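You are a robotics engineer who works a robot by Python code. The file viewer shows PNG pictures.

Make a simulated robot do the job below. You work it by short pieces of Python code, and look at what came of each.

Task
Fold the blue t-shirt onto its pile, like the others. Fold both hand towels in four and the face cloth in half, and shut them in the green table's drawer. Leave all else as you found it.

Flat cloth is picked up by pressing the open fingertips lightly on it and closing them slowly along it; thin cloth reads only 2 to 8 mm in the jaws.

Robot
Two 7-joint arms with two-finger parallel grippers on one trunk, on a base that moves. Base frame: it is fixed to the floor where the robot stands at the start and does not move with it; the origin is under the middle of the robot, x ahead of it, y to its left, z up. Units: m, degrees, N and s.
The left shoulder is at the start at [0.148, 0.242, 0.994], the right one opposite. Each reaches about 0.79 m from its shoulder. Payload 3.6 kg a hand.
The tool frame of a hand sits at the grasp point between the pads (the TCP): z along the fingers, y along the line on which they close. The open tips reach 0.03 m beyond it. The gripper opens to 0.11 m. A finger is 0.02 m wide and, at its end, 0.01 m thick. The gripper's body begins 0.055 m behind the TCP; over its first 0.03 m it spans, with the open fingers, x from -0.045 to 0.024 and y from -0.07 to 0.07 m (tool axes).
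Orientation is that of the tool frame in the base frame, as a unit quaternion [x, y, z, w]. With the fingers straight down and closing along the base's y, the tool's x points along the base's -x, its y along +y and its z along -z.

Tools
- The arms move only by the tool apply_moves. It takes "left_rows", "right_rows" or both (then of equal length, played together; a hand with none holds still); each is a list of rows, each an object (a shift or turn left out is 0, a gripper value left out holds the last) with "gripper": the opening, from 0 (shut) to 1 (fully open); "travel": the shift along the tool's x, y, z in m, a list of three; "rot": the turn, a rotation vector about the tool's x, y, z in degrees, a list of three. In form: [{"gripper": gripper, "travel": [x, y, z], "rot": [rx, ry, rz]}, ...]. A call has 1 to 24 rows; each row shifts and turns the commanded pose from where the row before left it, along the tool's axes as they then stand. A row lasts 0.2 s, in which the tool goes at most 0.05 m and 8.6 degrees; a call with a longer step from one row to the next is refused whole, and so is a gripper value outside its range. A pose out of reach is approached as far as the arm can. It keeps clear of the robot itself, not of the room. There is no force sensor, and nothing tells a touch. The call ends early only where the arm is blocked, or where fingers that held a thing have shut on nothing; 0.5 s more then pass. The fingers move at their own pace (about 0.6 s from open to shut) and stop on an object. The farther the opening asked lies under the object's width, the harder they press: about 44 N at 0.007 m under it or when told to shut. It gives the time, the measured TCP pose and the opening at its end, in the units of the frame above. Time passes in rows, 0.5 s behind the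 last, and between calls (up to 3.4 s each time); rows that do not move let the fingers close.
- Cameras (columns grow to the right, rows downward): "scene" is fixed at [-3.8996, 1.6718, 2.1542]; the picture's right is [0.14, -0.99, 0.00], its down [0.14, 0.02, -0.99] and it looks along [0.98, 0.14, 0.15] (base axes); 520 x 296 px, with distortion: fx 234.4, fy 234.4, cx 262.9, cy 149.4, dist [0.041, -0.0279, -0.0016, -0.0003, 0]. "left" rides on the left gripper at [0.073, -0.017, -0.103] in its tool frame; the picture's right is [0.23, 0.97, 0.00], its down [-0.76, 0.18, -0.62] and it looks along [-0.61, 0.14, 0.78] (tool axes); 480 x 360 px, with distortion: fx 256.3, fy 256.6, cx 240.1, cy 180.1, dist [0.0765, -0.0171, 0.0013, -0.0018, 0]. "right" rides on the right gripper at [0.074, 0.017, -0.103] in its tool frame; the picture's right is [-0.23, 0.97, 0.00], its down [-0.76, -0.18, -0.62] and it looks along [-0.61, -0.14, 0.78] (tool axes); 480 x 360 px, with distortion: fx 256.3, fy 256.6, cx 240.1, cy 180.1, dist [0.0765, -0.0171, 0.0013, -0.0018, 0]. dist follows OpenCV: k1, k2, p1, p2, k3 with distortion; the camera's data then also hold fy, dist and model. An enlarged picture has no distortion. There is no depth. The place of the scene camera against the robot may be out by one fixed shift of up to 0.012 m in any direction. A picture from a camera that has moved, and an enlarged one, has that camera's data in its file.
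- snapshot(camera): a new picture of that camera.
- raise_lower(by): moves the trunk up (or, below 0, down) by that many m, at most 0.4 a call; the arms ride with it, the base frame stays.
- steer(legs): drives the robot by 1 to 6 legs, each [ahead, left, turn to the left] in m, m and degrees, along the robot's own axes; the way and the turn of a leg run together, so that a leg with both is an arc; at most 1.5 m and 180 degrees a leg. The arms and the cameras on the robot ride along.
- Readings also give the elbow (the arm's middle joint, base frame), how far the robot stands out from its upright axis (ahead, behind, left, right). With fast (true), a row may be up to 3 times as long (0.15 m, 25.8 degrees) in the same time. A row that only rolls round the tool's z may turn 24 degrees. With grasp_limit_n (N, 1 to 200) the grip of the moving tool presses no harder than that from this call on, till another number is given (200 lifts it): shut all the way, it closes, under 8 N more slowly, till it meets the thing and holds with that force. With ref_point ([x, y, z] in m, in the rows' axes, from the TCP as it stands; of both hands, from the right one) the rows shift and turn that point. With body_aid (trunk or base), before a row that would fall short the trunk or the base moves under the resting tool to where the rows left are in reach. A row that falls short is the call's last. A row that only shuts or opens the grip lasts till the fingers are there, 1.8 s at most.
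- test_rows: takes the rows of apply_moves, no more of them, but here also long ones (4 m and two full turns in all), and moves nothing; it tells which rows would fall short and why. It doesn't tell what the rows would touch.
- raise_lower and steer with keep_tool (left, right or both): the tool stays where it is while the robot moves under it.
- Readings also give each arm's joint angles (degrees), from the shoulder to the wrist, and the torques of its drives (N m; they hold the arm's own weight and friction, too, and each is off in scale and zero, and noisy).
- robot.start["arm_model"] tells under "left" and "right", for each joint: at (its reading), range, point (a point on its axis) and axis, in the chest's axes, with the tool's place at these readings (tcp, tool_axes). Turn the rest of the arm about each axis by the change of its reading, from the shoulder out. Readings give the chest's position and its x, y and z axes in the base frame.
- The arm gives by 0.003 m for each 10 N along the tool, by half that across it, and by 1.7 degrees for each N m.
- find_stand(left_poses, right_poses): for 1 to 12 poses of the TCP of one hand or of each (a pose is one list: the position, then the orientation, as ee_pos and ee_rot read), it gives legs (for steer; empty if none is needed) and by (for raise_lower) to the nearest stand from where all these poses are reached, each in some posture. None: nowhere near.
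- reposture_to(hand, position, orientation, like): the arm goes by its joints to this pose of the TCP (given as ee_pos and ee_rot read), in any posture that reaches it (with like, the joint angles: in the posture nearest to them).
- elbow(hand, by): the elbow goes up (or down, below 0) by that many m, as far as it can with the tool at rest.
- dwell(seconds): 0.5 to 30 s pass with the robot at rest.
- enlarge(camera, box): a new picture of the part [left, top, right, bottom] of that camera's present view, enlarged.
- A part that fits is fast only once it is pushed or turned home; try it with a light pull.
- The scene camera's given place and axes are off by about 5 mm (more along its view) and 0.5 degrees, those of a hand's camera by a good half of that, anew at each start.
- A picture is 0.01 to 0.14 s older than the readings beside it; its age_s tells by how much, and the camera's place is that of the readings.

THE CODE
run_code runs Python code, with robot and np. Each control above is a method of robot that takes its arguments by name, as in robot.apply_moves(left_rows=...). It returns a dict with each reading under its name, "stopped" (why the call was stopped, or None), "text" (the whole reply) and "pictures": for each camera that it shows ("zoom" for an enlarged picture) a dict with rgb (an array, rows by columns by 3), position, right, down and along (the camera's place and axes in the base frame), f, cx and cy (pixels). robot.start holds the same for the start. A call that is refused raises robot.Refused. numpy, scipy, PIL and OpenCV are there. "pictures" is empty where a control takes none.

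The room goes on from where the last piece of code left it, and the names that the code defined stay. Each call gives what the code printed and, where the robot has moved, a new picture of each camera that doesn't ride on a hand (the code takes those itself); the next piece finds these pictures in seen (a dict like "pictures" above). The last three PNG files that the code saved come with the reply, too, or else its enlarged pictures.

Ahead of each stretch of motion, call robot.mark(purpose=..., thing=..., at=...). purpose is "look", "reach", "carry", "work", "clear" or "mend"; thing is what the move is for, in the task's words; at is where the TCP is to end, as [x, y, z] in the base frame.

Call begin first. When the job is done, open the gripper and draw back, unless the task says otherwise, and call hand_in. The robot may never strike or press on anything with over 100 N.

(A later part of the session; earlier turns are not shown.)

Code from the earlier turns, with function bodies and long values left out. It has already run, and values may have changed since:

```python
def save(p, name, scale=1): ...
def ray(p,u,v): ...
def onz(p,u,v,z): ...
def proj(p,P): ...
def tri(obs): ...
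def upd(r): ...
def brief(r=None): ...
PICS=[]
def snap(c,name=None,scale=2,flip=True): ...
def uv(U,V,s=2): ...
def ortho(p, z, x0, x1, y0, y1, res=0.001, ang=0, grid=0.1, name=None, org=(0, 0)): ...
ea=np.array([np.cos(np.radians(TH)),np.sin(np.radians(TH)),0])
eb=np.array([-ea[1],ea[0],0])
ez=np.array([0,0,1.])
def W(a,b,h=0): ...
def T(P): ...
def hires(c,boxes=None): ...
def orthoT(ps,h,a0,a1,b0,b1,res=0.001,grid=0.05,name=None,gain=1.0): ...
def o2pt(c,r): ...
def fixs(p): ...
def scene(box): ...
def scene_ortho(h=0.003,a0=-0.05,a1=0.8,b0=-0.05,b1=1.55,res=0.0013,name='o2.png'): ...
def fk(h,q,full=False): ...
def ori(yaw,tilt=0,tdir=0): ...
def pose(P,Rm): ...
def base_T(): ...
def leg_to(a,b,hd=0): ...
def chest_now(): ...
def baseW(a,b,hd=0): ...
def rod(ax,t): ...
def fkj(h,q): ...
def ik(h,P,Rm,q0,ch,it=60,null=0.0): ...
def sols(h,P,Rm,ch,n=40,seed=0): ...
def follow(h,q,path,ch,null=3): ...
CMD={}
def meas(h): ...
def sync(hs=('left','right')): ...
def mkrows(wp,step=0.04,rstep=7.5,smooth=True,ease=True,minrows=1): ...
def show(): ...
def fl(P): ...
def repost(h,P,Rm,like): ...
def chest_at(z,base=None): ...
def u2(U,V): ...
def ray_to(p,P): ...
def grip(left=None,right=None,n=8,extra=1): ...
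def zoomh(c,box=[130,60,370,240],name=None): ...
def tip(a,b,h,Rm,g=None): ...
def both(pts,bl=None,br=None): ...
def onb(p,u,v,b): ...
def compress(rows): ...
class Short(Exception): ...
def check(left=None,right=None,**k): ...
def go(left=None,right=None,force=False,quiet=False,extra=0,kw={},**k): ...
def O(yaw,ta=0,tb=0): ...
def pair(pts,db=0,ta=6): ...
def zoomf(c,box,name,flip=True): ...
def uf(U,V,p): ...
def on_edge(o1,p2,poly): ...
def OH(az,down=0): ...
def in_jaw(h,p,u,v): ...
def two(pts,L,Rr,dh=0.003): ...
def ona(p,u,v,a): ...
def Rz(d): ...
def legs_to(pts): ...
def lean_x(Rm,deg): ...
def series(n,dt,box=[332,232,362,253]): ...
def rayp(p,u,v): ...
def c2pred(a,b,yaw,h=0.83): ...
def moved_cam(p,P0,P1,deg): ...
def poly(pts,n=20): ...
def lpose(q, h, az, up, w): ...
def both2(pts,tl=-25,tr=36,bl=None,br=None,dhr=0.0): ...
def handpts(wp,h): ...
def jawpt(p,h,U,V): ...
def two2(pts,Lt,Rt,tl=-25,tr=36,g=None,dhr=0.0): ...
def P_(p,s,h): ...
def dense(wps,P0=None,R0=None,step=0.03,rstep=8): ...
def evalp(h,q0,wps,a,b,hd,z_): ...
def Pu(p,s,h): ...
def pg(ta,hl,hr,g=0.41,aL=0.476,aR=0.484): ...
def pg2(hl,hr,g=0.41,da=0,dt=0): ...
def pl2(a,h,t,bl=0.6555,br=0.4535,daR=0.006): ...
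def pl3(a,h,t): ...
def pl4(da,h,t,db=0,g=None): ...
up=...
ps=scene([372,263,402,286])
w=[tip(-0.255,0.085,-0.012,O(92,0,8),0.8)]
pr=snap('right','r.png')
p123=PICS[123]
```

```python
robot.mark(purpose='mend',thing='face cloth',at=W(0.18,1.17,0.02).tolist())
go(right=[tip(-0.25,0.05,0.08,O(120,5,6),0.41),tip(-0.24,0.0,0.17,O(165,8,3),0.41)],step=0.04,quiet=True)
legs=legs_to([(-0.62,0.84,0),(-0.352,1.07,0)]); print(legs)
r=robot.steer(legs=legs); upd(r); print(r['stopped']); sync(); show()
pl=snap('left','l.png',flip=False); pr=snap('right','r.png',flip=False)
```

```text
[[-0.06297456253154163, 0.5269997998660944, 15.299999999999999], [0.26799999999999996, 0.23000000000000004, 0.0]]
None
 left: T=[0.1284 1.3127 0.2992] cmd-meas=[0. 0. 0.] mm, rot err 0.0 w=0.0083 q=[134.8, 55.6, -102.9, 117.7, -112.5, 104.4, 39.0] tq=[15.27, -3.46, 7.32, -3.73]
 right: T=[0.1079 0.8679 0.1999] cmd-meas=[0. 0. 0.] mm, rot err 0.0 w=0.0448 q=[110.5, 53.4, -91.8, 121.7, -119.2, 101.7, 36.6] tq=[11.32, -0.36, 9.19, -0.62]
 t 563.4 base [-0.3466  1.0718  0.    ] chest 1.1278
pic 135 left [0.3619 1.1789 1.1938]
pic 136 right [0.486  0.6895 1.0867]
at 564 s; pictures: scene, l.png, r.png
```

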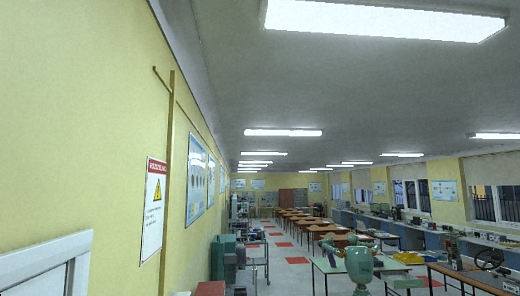

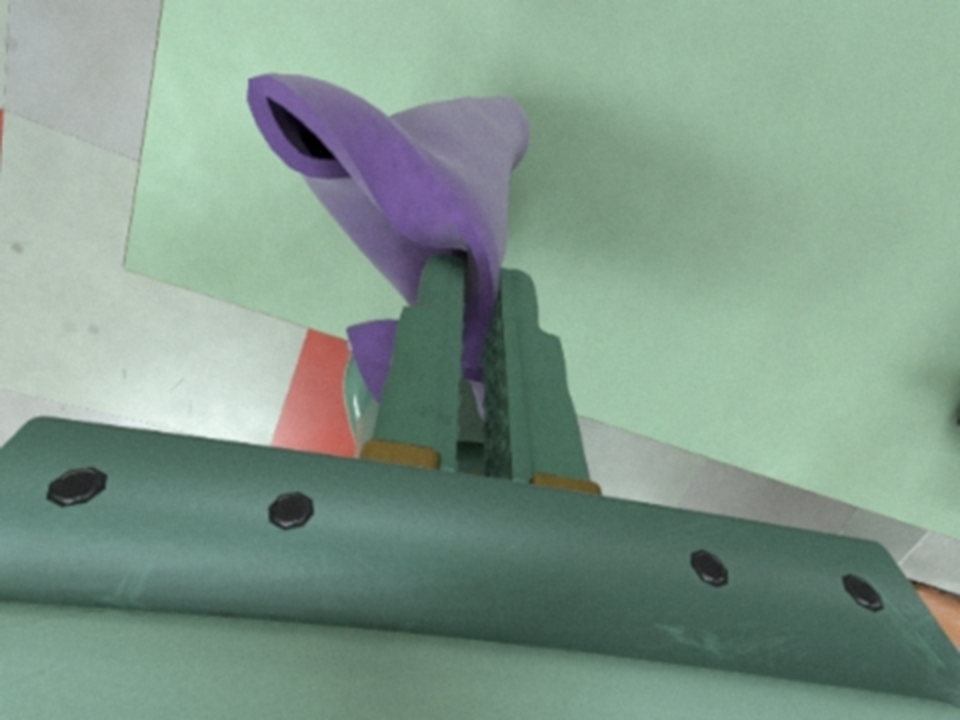

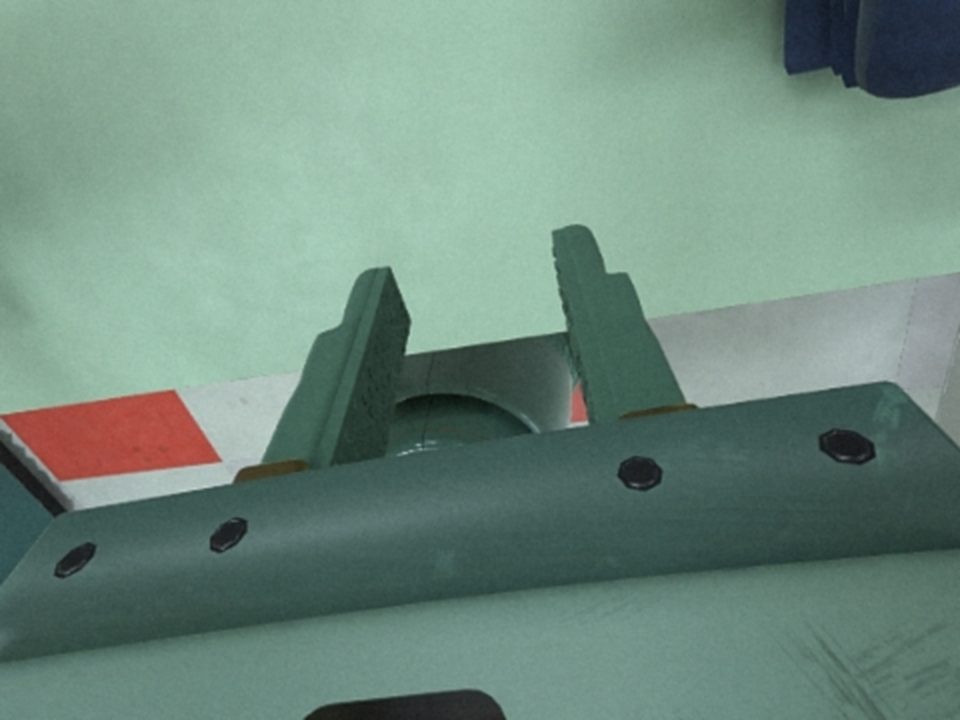

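```python
Pq=[tip(0.2,b,h,O(-180,8,tb),None) for b,h,tb in [(1.04,0.27,-14),(1.075,0.225,-16),(1.14,0.17,-17),(1.22,0.10,-17),(1.275,0.04,-15),(1.29,0.014,-13)]]
R0=tip(0.108,0.868,0.17,O(180,8,3),0.41)
Rq=[R0,R0,tip(0.12,0.88,0.16,O(180,8,3),0.41),tip(0.14,0.93,0.13,O(180,7,4),0.41),tip(0.15,0.98,0.10,O(180,6,6),0.41),tip(0.15,1.0,0.085,O(180,6,8),0.41)]
go(left=Pq,right=Rq,step=0.03)
pl=snap('left','l.png',flip=False); pr=snap('right','r.png',flip=False)
ps=scene([330,257,350,272]); save(ps,'s.png',2)
```

```text
left: T=[0.1956 1.2966 0.0432] cmd-meas=[ 0.1755  0.0592 -0.2534] mm, rot err 0.2 w=0.0083 q=[94.1, 49.3, -101.3, 97.0, -113.4, 68.8, 30.2] tq=[18.63, 0.6, 7.02, 0.45]
 right: T=[0.1468 0.9964 0.1142] cmd-meas=[ 0.0465 -0.5824  0.3453] mm, rot err 0.2 w=0.0448 q=[97.1, 29.8, -92.4, 105.5, -126.8, 92.3, 49.2] tq=[14.28, 0.6, 9.46, 1.05]
 t 572.1 base [-0.3466  1.0717  0.    ] chest 1.1287
pic 137 left [0.4463 1.1936 0.9264]
pic 138 right [0.495  0.8183 0.9984]
at 572 s; pictures: scene, l.png, r.png, s.png
```

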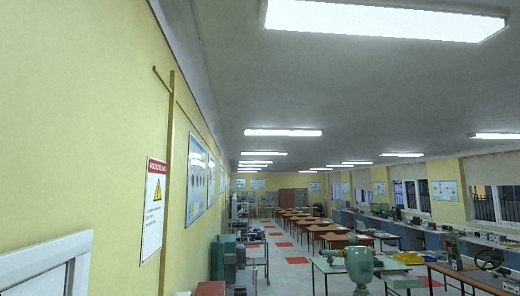

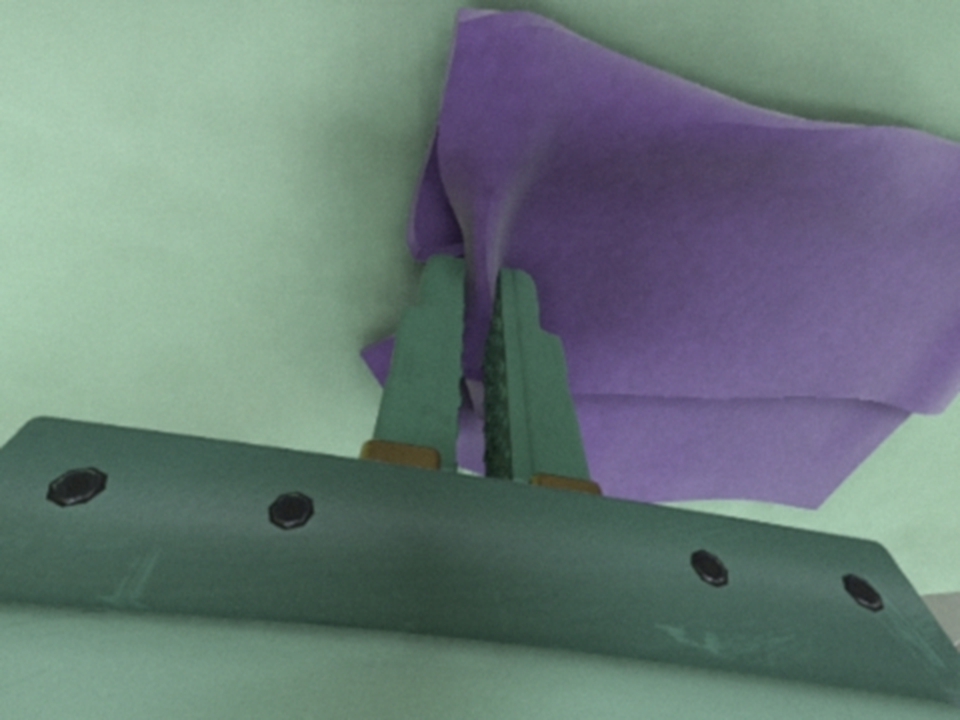

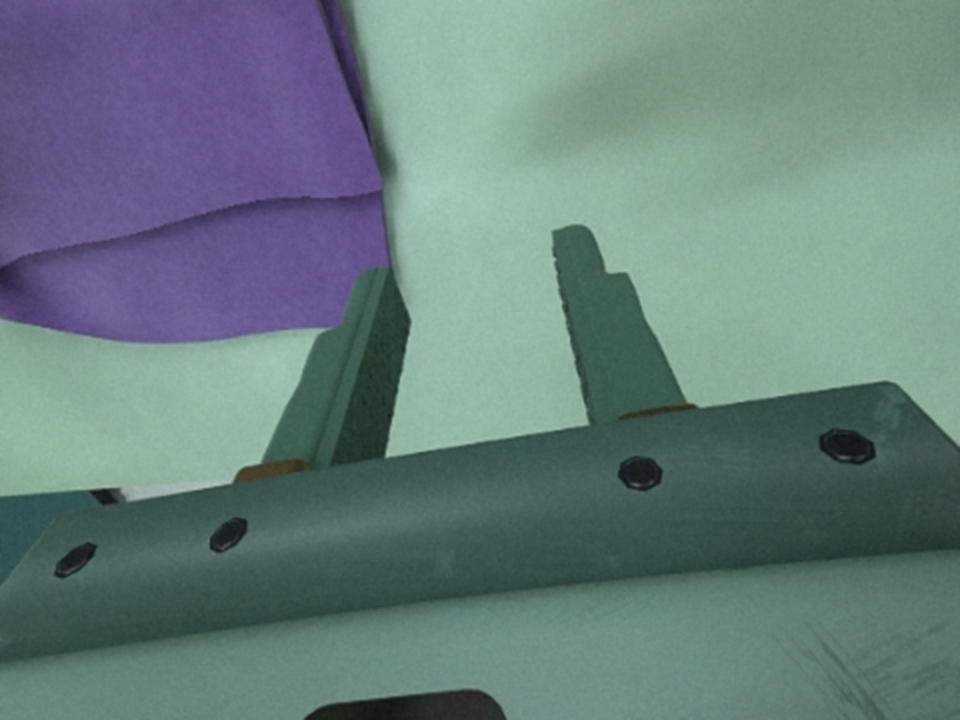

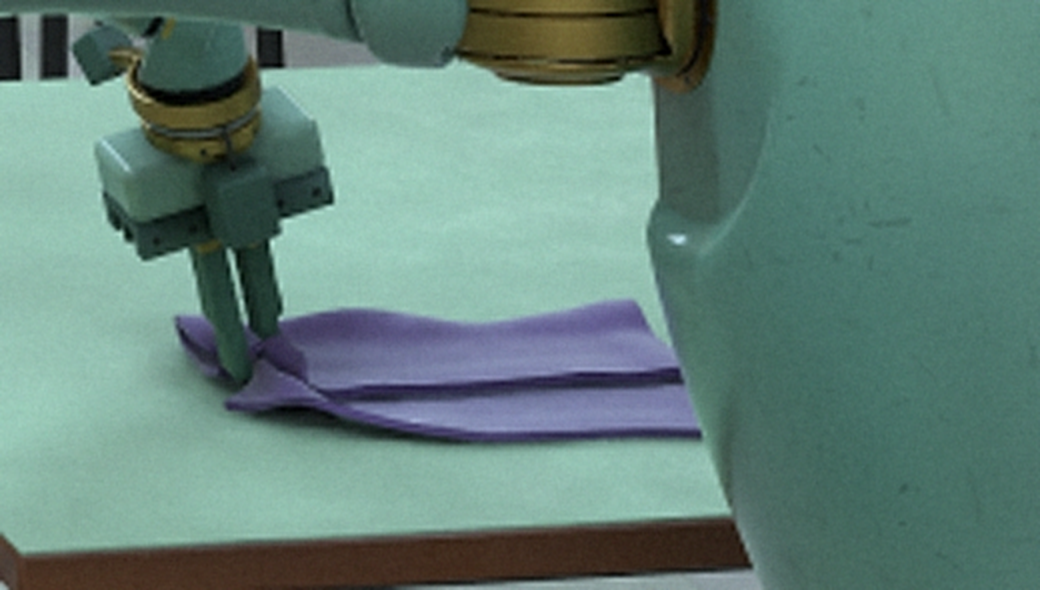

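```python
ps=scene([331,263,341,270]); save(ps,'s.png',2)
X,res=tri([(pl,*u2(941,414)),(pr,*u2(382,189))]); print('upper corner',T(X).round(3),res)
for s,h in [((816,507),0.005),((700,500),0.005),((360,352),0.012),((580,395),0.012),((459,10),0.012),((800,118),0.012)]: print('L',s,Pu(pl,s,h).round(3))
for s,h in [((340,327),0.002),((160,343),0.002),((0,318),0.004),((388,260),0.002),((340,3),0.004),((320,3),0.012),((150,232),0.008),((0,268),0.008)]: print('R',s,Pu(pr,s,h).round(3))
zr=zoomh('right',[100,0,280,180],'rz.png'); zl=zoomh('left',[160,100,320,260],'lz.png')
```

```text
upper corner [0.161 1.051 0.014] [0.003887146196397629, 0.003887146196397569]
L (816, 507) [0.084 1.064 0.005]
L (700, 500) [0.092 1.146 0.005]
L (360, 352) [0.17  1.322 0.012]
L (580, 395) [0.158 1.24  0.012]
L (459, 10) [0.26  1.309 0.012]
L (800, 118) [0.258 1.206 0.012]
R (340, 327) [0.099 1.101 0.002]
R (160, 343) [0.103 1.211 0.002]
R (0, 318) [0.132 1.295 0.004]
R (388, 260) [0.131 1.063 0.002]
R (340, 3) [0.227 1.047 0.004]
R (320, 3) [0.228 1.051 0.012]
R (150, 232) [0.164 1.17  0.008]
R (0, 268) [0.159 1.264 0.008]
at 572 s; pictures: s.png, rz.png, lz.png
```

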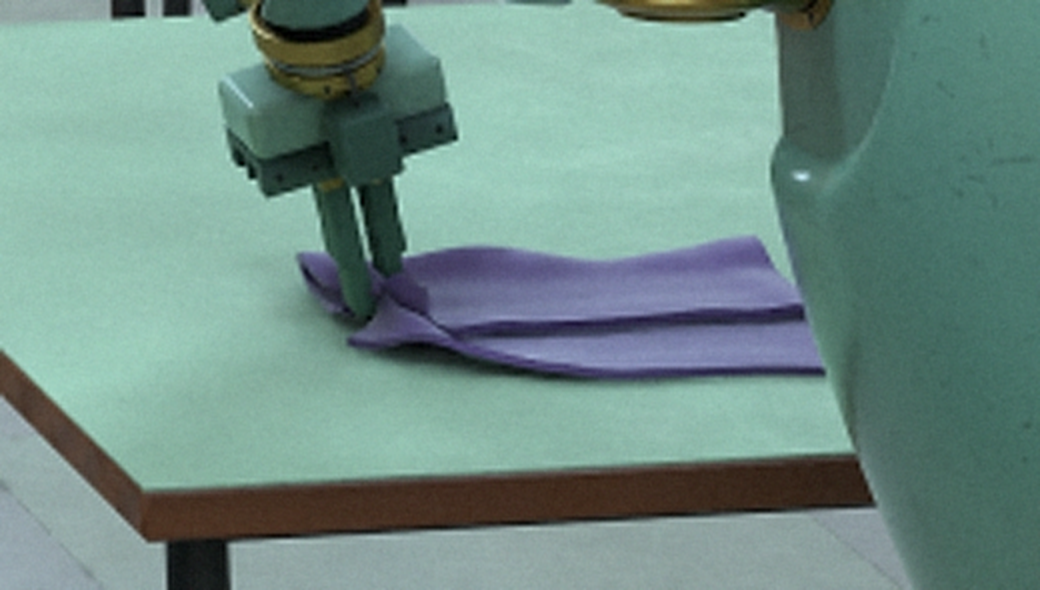

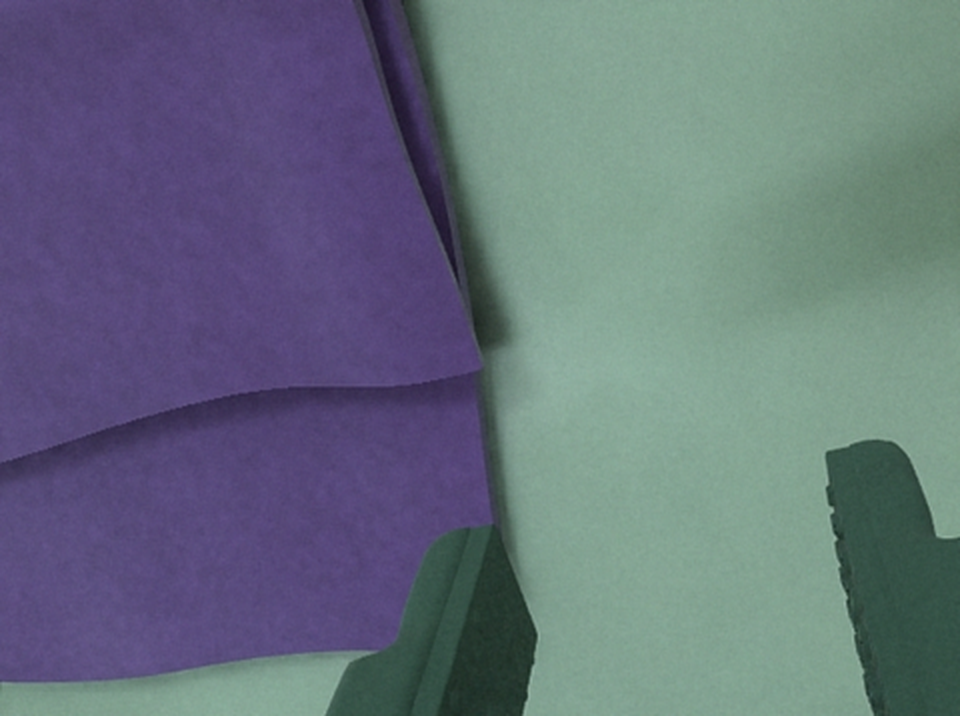

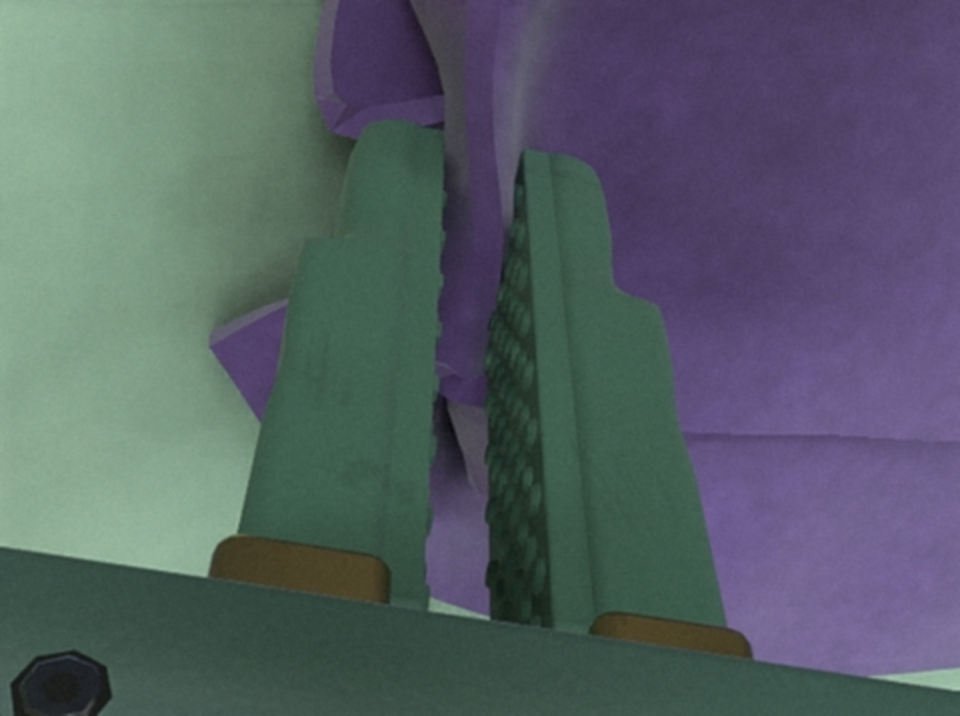

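```python
go(left=[tip(0.2,1.303,0.014,O(-180,8,-8),0.33)],minrows=4,ease=False,quiet=True)
go(left=[tip(0.195,1.315,0.035,O(-180,8,-6),0.41),tip(0.16,1.315,0.075,O(-180,8,-3),0.41)],step=0.02)
pl=snap('left','l.png',flip=False)
ps=scene([330,260,346,272]); save(ps,'s.png',2)
```

```text
left: T=[0.1554 1.3174 0.1043] cmd-meas=[ 0.4013 -0.8722  0.3673] mm, rot err 0.1 w=0.0454 q=[105.8, 54.2, -105.2, 111.4, -122.1, 84.4, 34.6] tq=[17.84, -1.64, 7.85, -0.76]
 right: T=[0.1469 0.9964 0.1142] cmd-meas=[-0.0504 -0.5579  0.3453] mm, rot err 0.2 w=0.0448 q=[97.1, 29.8, -92.4, 105.5, -126.8, 92.3, 49.1] tq=[14.51, -0.02, 9.73, 0.75]
 t 574.6 base [-0.3466  1.0717  0.    ] chest 1.1286
pic 139 left [0.4066 1.1853 0.9935]
at 575 s; pictures: scene, l.png, s.png
```

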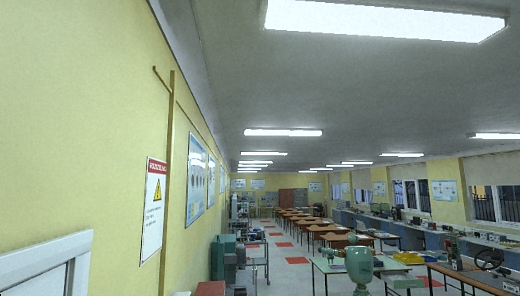

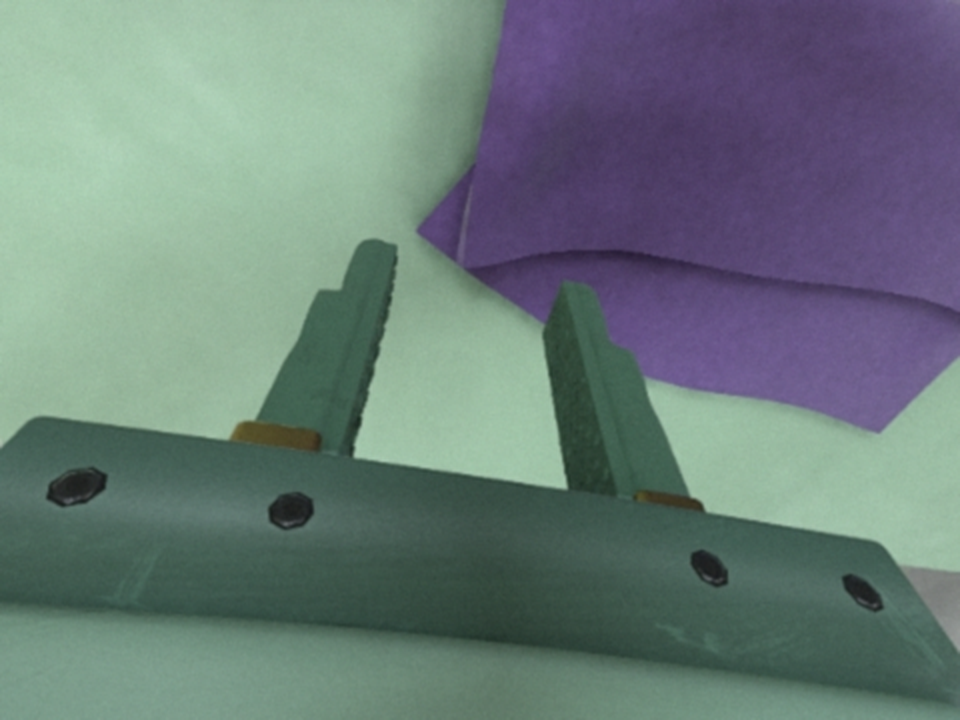

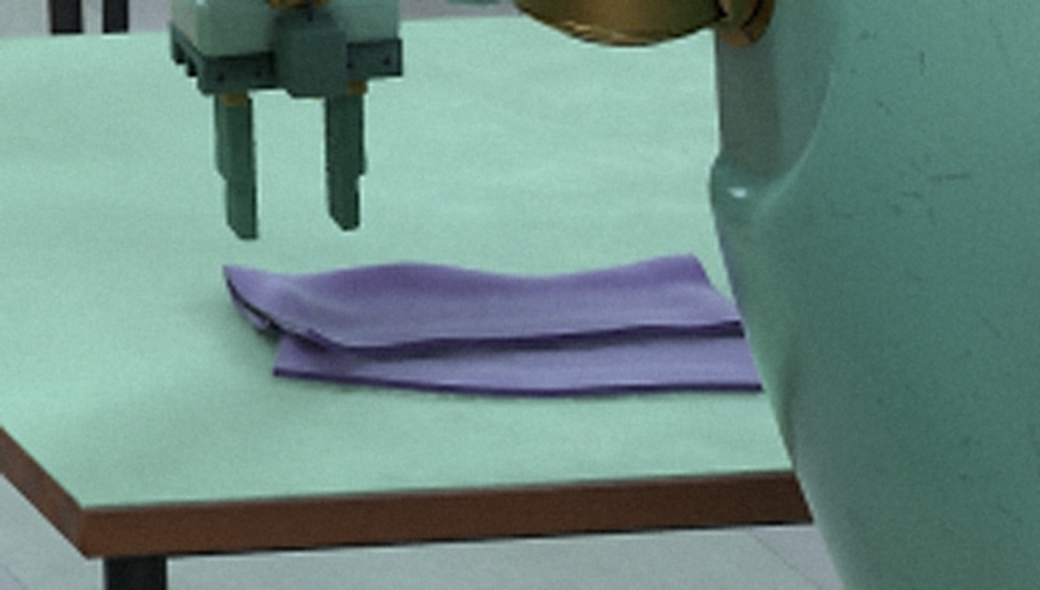

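```python
CL=Pu(pl,(417,230),0.005); e1=Pu(pl,(475,165),0.005); e2=Pu(pl,(545,323),0.005)
print(CL.round(4),e1.round(4),e2.round(4))
d1=(e1-CL)[:2]/np.linalg.norm((e1-CL)[:2]); d2=(e2-CL)[:2]/np.linalg.norm((e2-CL)[:2]); dg=(d1+d2)/np.linalg.norm(d1+d2); print(d1,d2,dg,np.degrees(np.arctan2(dg[1],dg[0])))
for s in [(458,262),(468,205),(476,165),(470,268)]:
    print(s,[Pu(pl,s,h).round(3) for h in (0.009,0.016)])
print('CR',Pu(pl,(879,432),0.005).round(3))
zl=zoomh('left',[190,60,290,160],'lz.png')
ps=scene([333,264,341,269]); save(ps,'s.png',2)
```

```text
[0.1488 1.3345 0.005 ] [0.1783 1.3166 0.005 ] [0.1175 1.2694 0.005 ]
[ 0.8556 -0.5177] [-0.4326 -0.9016] [ 0.2856 -0.9583] -73.40319879069648
(458, 262) [array([0.14 , 1.316, 0.009]), array([0.143, 1.317, 0.016])]
(468, 205) [array([0.164, 1.317, 0.009]), array([0.166, 1.317, 0.016])]
(476, 165) [array([0.179, 1.317, 0.009]), array([0.18 , 1.318, 0.016])]
(470, 268) [array([0.139, 1.31 , 0.009]), array([0.141, 1.311, 0.016])]
CR [0.086 1.066 0.005]
at 575 s; pictures: lz.png, s.png
```

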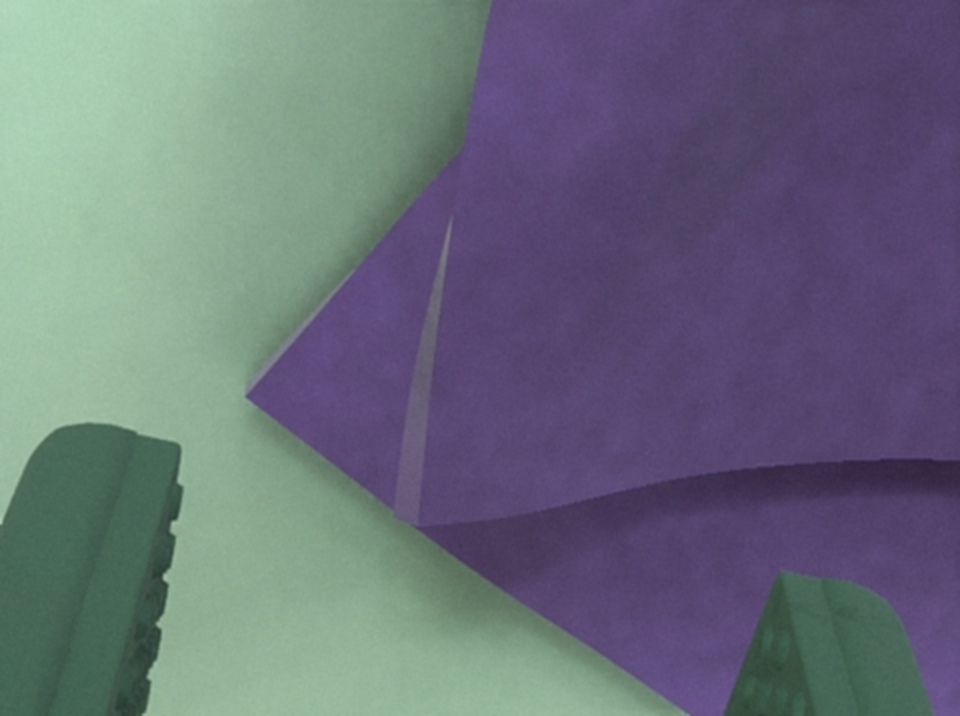

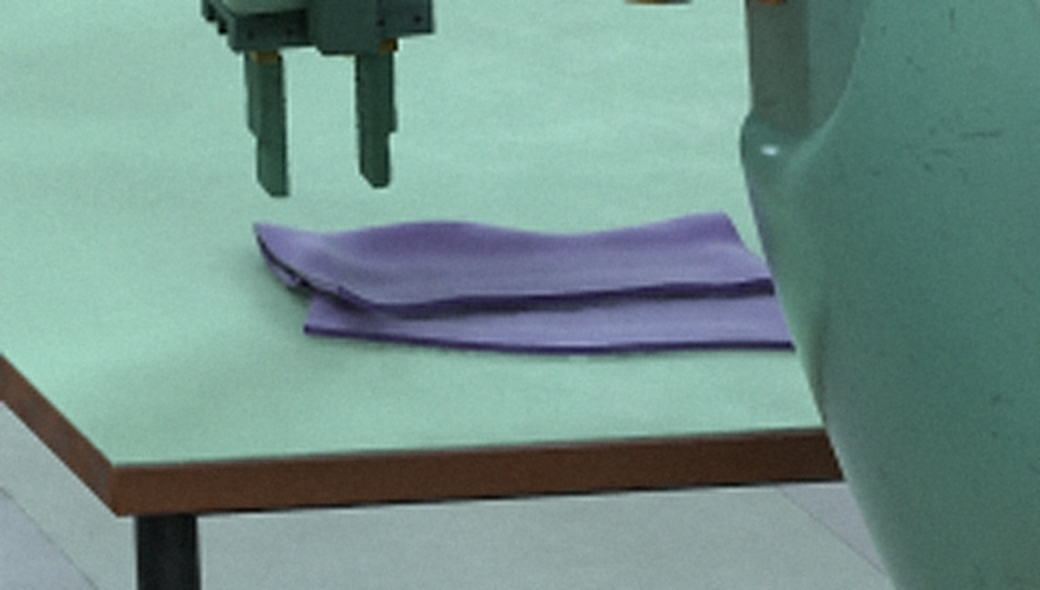

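```python
robot.mark(purpose='mend',thing='face cloth',at=W(0.114,1.08,0.003).tolist())
oL=O(-205,3,0); oR=O(175,4,2)
Lw=[tip(0.1755,1.351,0.03,oL,0.365),tip(0.1755,1.351,0.0115,oL,0.365),tip(0.159,1.3167,0.0115,oL,0.365)]
Rw=[tip(0.125,1.05,0.06,O(177,5,4),0.41),tip(0.114,1.078,0.04,oR,0.41),tip(0.114,1.078,0.03,oR,0.41)]
go(left=Lw,right=Rw,step=0.015)
pl=snap('left','l.png',flip=False); pr=snap('right','r.png',flip=False)
ps=scene([331,262,343,271]); save(ps,'s.png',2)
```

```text
left: T=[0.1576 1.3169 0.0404] cmd-meas=[-0.1263 -0.1873  1.0589] mm, rot err 0.1 w=0.0394 q=[102.9, 47.8, -112.5, 103.7, -120.0, 79.3, 10.6] tq=[18.77, -0.7, 7.64, -0.25]
 right: T=[0.112  1.0772 0.0598] cmd-meas=[-0.0705 -0.2903  0.1087] mm, rot err 0.3 w=0.0448 q=[92.9, 12.7, -97.1, 98.0, -133.2, 95.9, 63.0] tq=[14.48, 0.36, 9.32, 1.78]
 t 577.3 base [-0.3466  1.0717  0.    ] chest 1.1267
pic 140 left [0.4277 1.1507 0.9251]
pic 141 right [0.4416 0.8934 0.9444]
at 577 s; pictures: scene, l.png, r.png, s.png
```

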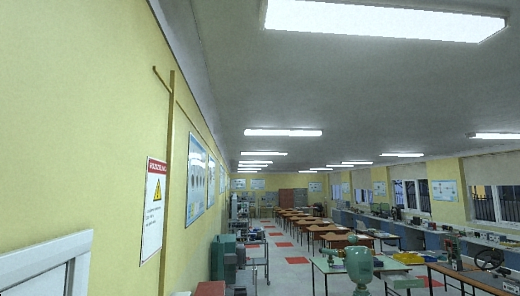

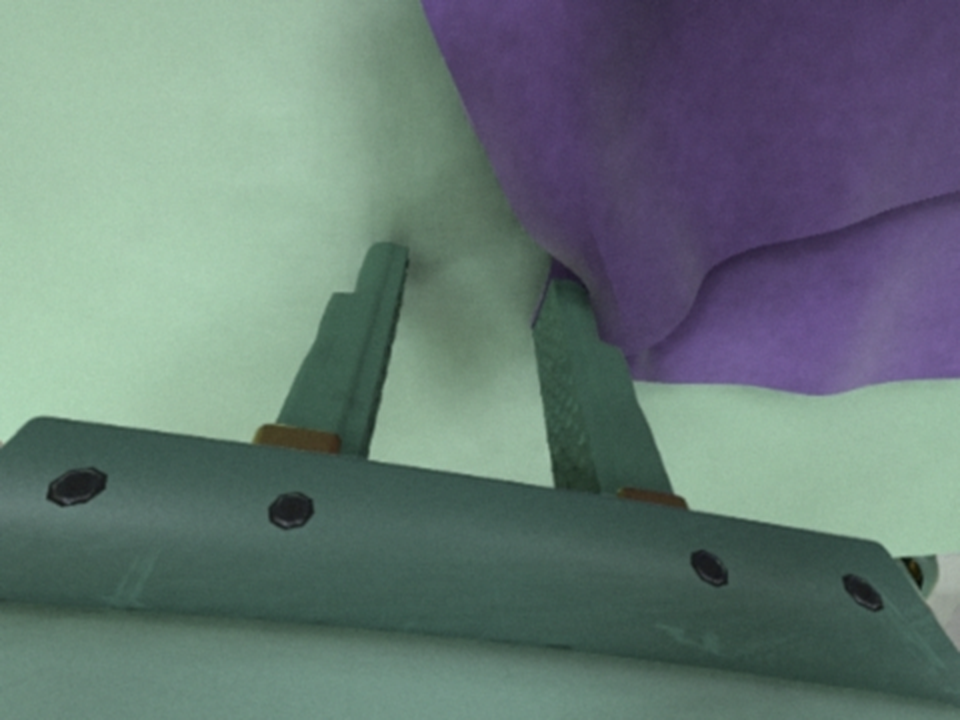

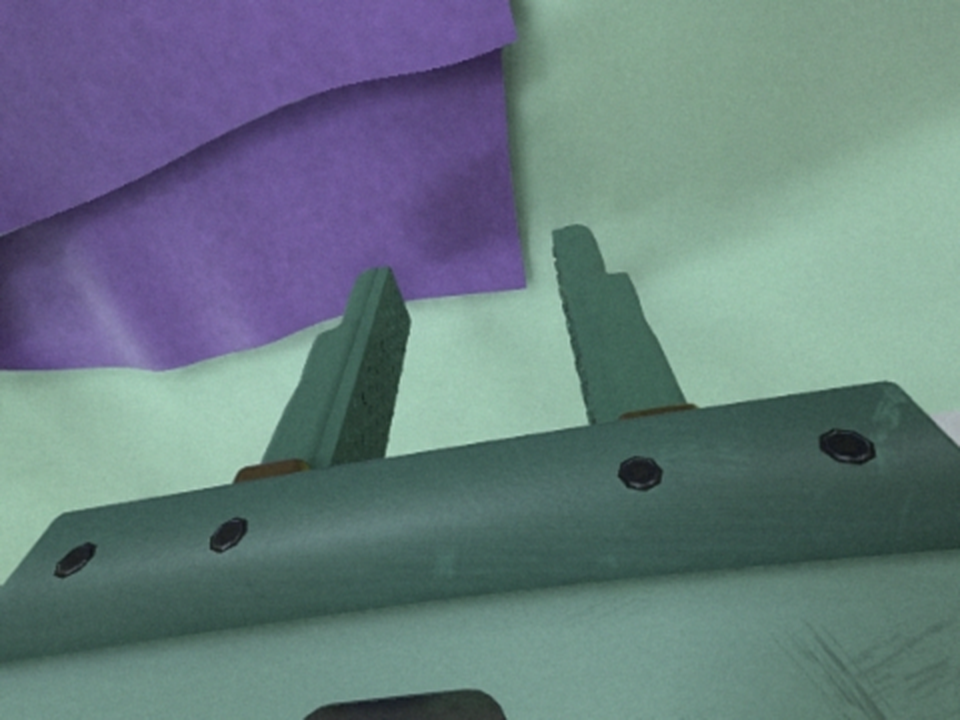

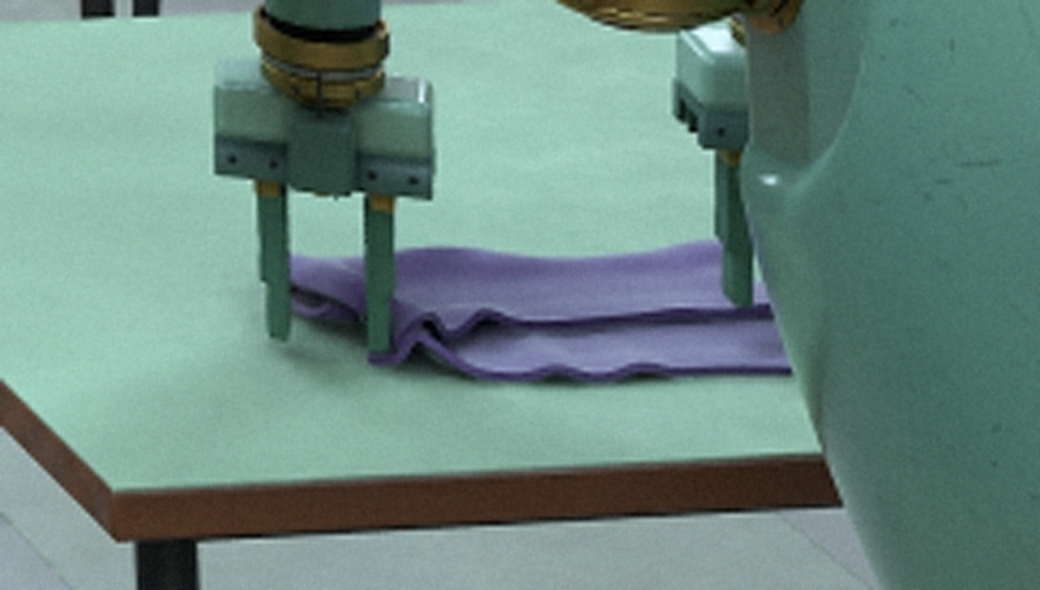

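```python
for s,h in [((526,287),0.002),((510,150),0.002),((502,50),0.002),((410,298),0.002)]: print('R',s,Pu(pr,s,h).round(3))
CR=Pu(pr,(526,287),0.002); er=Pu(pr,(510,150),0.002); d=(er-CR)[:2]; d/=np.linalg.norm(d); print(d)
n=np.array([-d[1],d[0]]); c=CR[:2]+0.022*d+(0.0225-0.007)*n; print(c)
oR=O(180+np.degrees(np.arctan2(d[1],d[0])),4,2)
Lw=[tip(0.165,1.335,0.03,oL,0.41),tip(0.16,1.37,0.09,O(-180,5,-8),0.41)]
Rw=[tip(c[0],c[1],0.012,oR,0.41),tip(c[0],c[1],-0.001,oR,0.41)]
go(left=Lw,right=Rw,step=0.02)
zr=zoomh('right',[150,60,330,230],'rz.png')
```

```text
R (526, 287) [0.094 1.069 0.002]
R (510, 150) [0.14  1.061 0.002]
R (502, 50) [0.164 1.057 0.002]
R (410, 298) [0.102 1.11  0.002]
[ 0.9877 -0.1561]
[0.1184 1.0804]
 left: T=[0.1566 1.3742 0.1194] cmd-meas=[ 0.8052 -0.018   0.195 ] mm, rot err 0.4 w=0.0453 q=[108.4, 62.7, -105.2, 106.7, -111.7, 83.9, 19.6] tq=[15.9, -1.85, 7.63, -1.11]
 right: T=[0.1168 1.0803 0.0314] cmd-meas=[-0.4298 -0.8591 -2.4913] mm, rot err 0.2 w=0.0448 q=[89.3, 11.6, -97.8, 94.2, -135.2, 93.7, 66.1] tq=[12.06, 0.16, 7.3, 1.18]
 t 578.9 base [-0.3466  1.0717  0.    ] chest 1.1268
at 579 s; pictures: scene, rz.png
```

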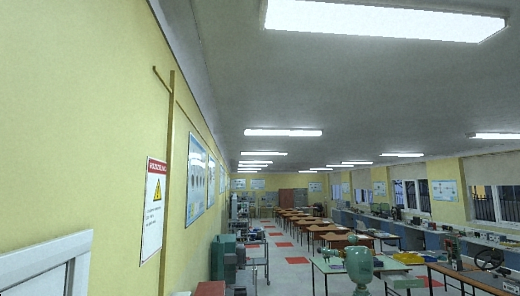

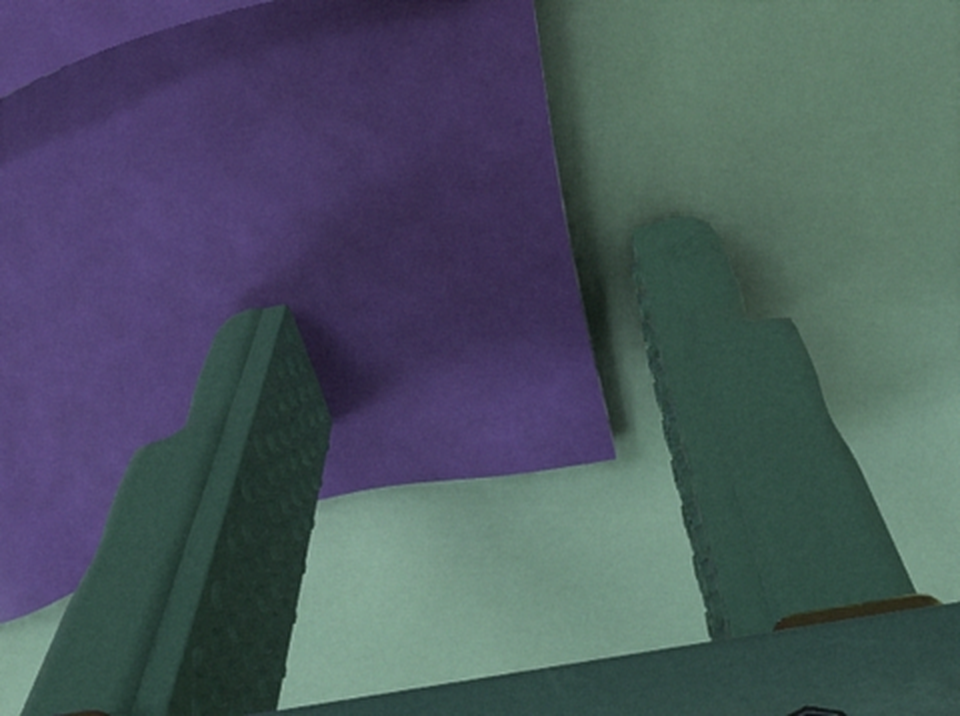

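```python
PR=np.array(CMD['right'][0]); nn=n[0]*ea+n[1]*eb
go(right=[(PR+0.018*nn+0.0003*ez,None,0)],minrows=8,ease=False,extra=2)
zr=zoomh('right',[150,60,330,230],'rz.png')
pl=snap('left','l.png',flip=False)
ps=scene([331,262,343,271]); save(ps,'s.png',2)
```

```text
left: T=[0.1567 1.3741 0.1192] cmd-meas=[0.7328 0.1035 0.395 ] mm, rot err 0.1 w=0.0453 q=[108.4, 62.6, -105.3, 106.6, -111.7, 84.0, 19.4] tq=[16.83, -1.02, 7.69, -0.57]
 right: T=[0.1197 1.0975 0.0321] cmd-meas=[-0.5318 -0.2914 -2.8913] mm, rot err 0.2 w=0.0062 q=[89.4, 8.3, -97.6, 90.7, -134.9, 94.0, 65.7] tq=[11.18, -1.02, 6.83, 0.78]
 t 581.0 base [-0.3466  1.0717  0.    ] chest 1.1268
pic 142 left [0.3972 1.2509 1.0026]
at 581 s; pictures: scene, rz.png, l.png, s.png
```

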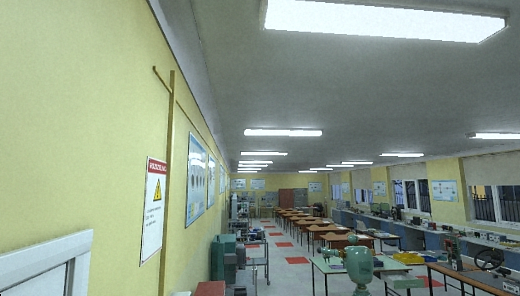

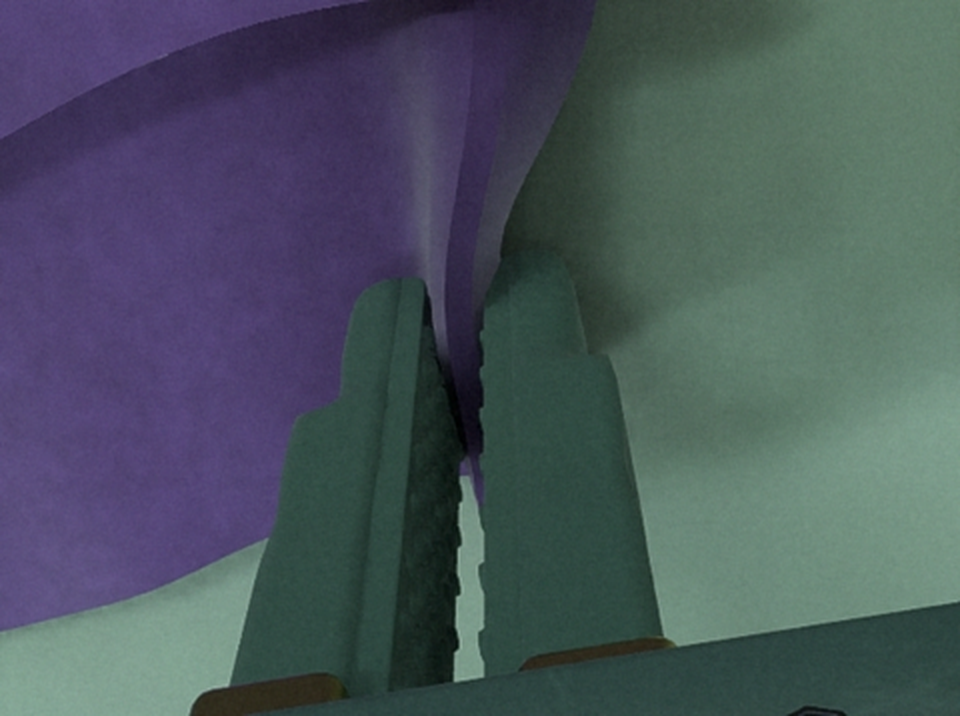

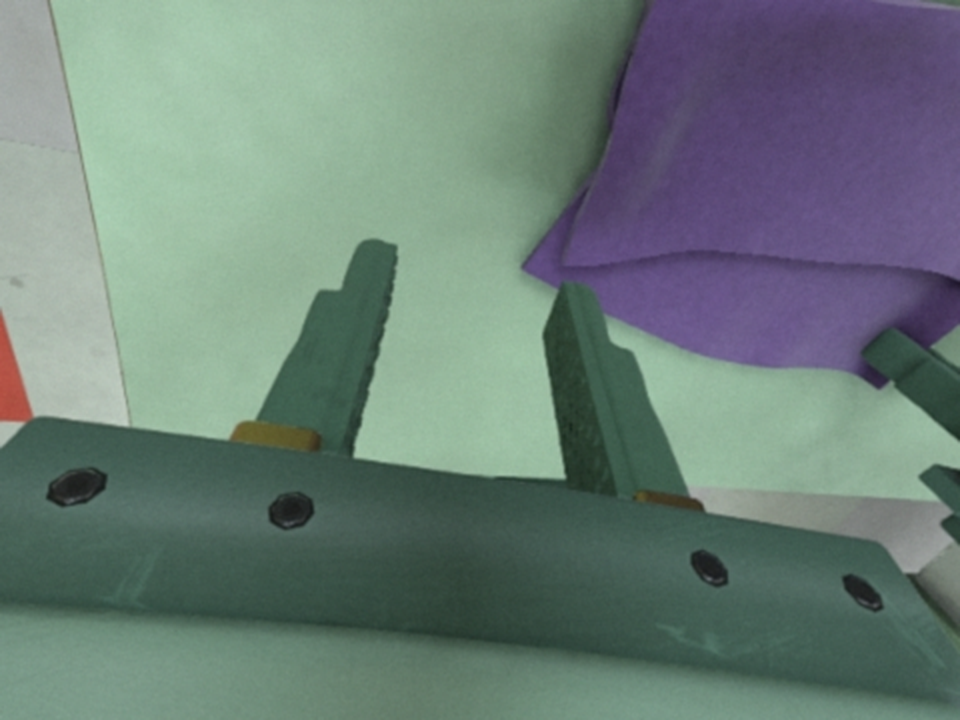

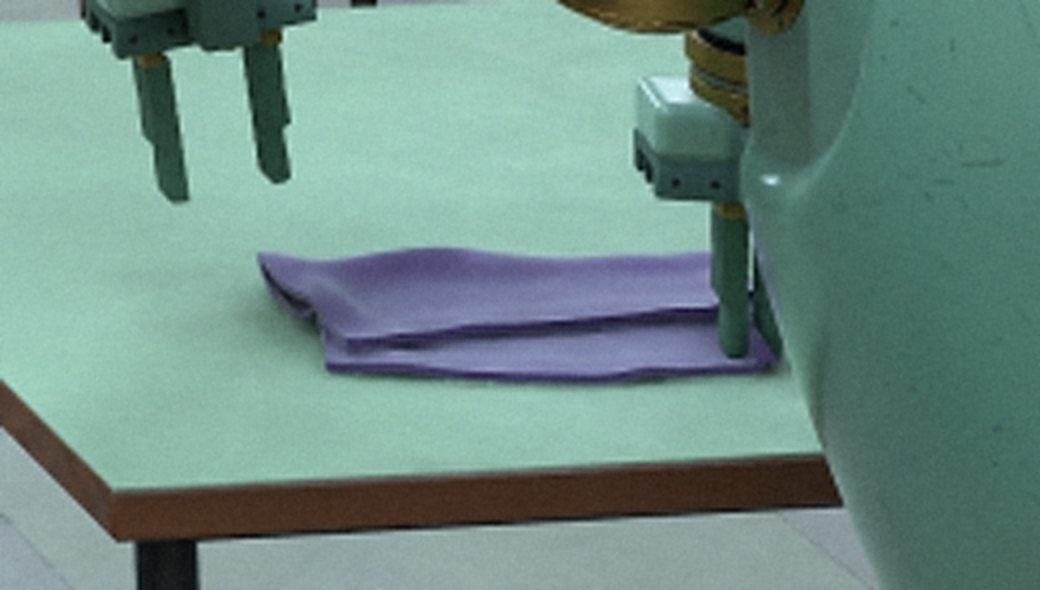

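```python
go(right=[tip(0.105,1.115,0.08,O(175,0,5),None),tip(0.085,1.15,0.15,O(178,-5,10),None),tip(0.07,1.185,0.195,O(180,-8,15),None)],step=0.025,extra=2)
pl=snap('left','l.png',flip=False)
ps=scene([328,254,348,271]); save(ps,'s.png',2)
pr=snap('right','r.png',flip=False)
```

```text
left: T=[0.1573 1.3743 0.1189] cmd-meas=[ 0.053  -0.1371  0.695 ] mm, rot err 0.1 w=0.0453 q=[108.4, 62.6, -105.3, 106.6, -111.7, 84.0, 19.4] tq=[16.65, -1.24, 7.49, -0.66]
 right: T=[0.0739 1.1771 0.2235] cmd-meas=[0.2569 0.1768 0.1958] mm, rot err 0.1 w=0.0058 q=[102.6, 1.8, -79.6, 89.2, -113.4, 103.8, 54.0] tq=[14.29, 0.17, 10.0, 0.24]
 t 583.5 base [-0.3466  1.0717  0.    ] chest 1.1267
pic 143 left [0.3977 1.2514 1.0022]
pic 144 right [0.4057 0.9746 1.0853]
at 584 s; pictures: scene, l.png, s.png, r.png
```

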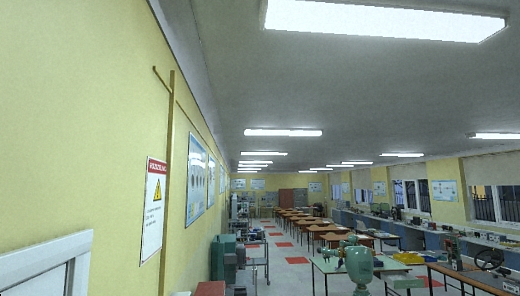

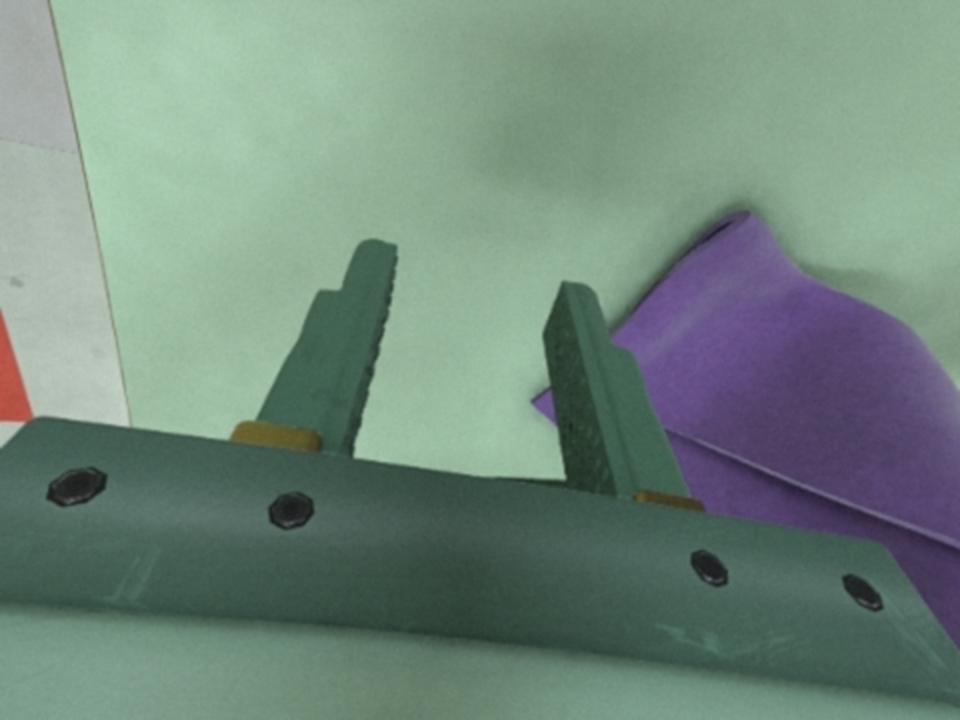

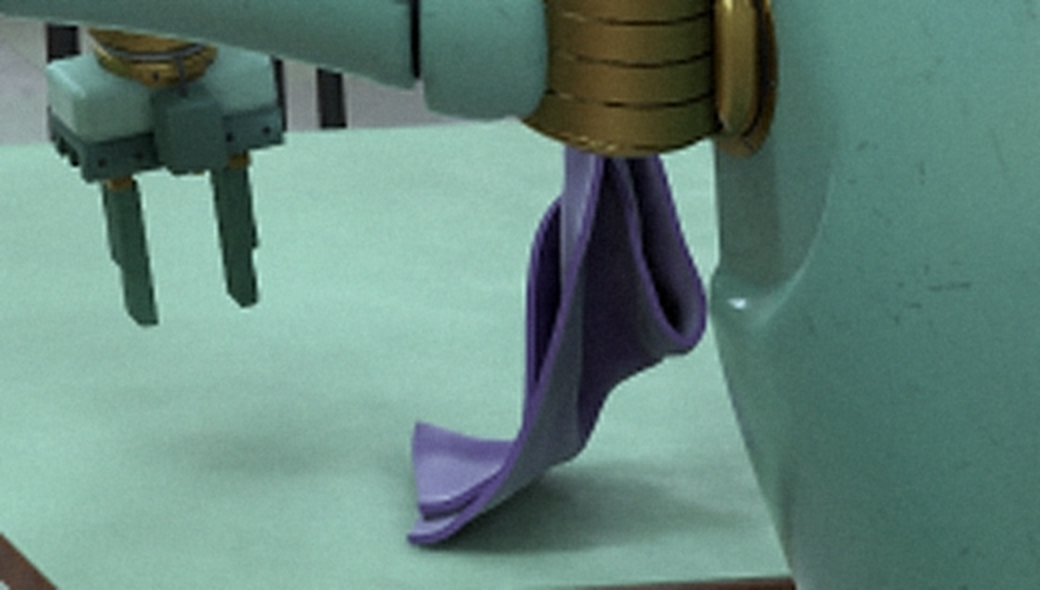

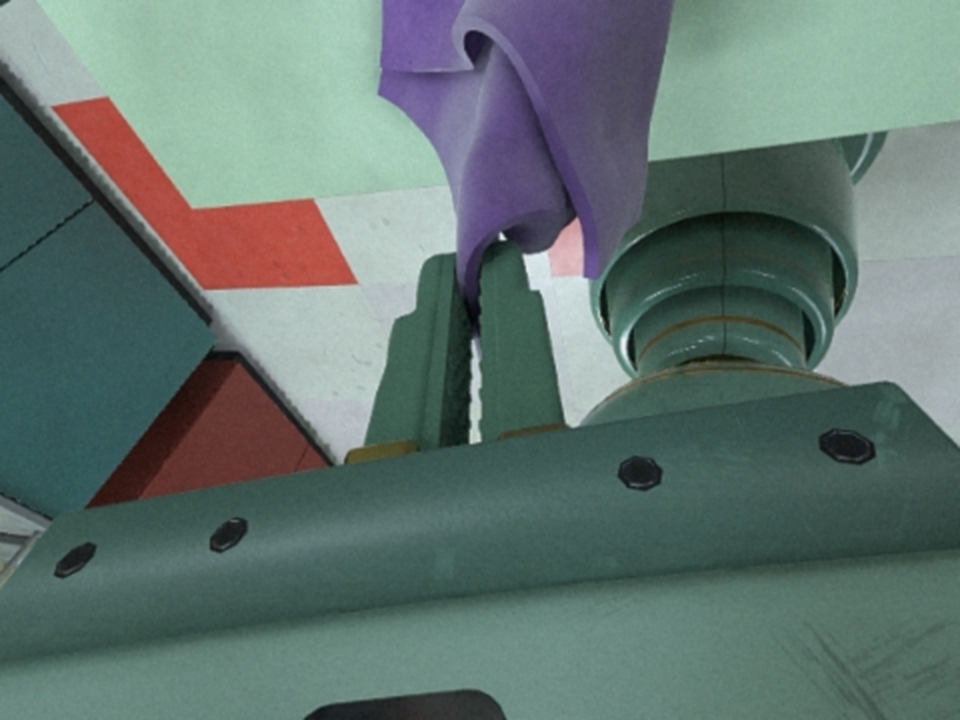

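```python
ps=scene([332,265,340,270.5]); save(ps,'s.png',2)
B=tri([(pl,*u2(531,401)),(scene([328,254,348,271]),*u2(408,540))]); print(T(B[0]).round(3),B[1],Pu(pl,(531,401),0.005).round(3))
zl=zoomh('left',[240,150,380,255],'lz.png')
zr=zoomh('right',[160,0,260,75],'rz.png')
```

```text
[0.054 1.305 0.008] [0.002665921521528772, 0.0026659215215287806] [0.05  1.3   0.005]
at 584 s; pictures: s.png, lz.png, rz.png
```

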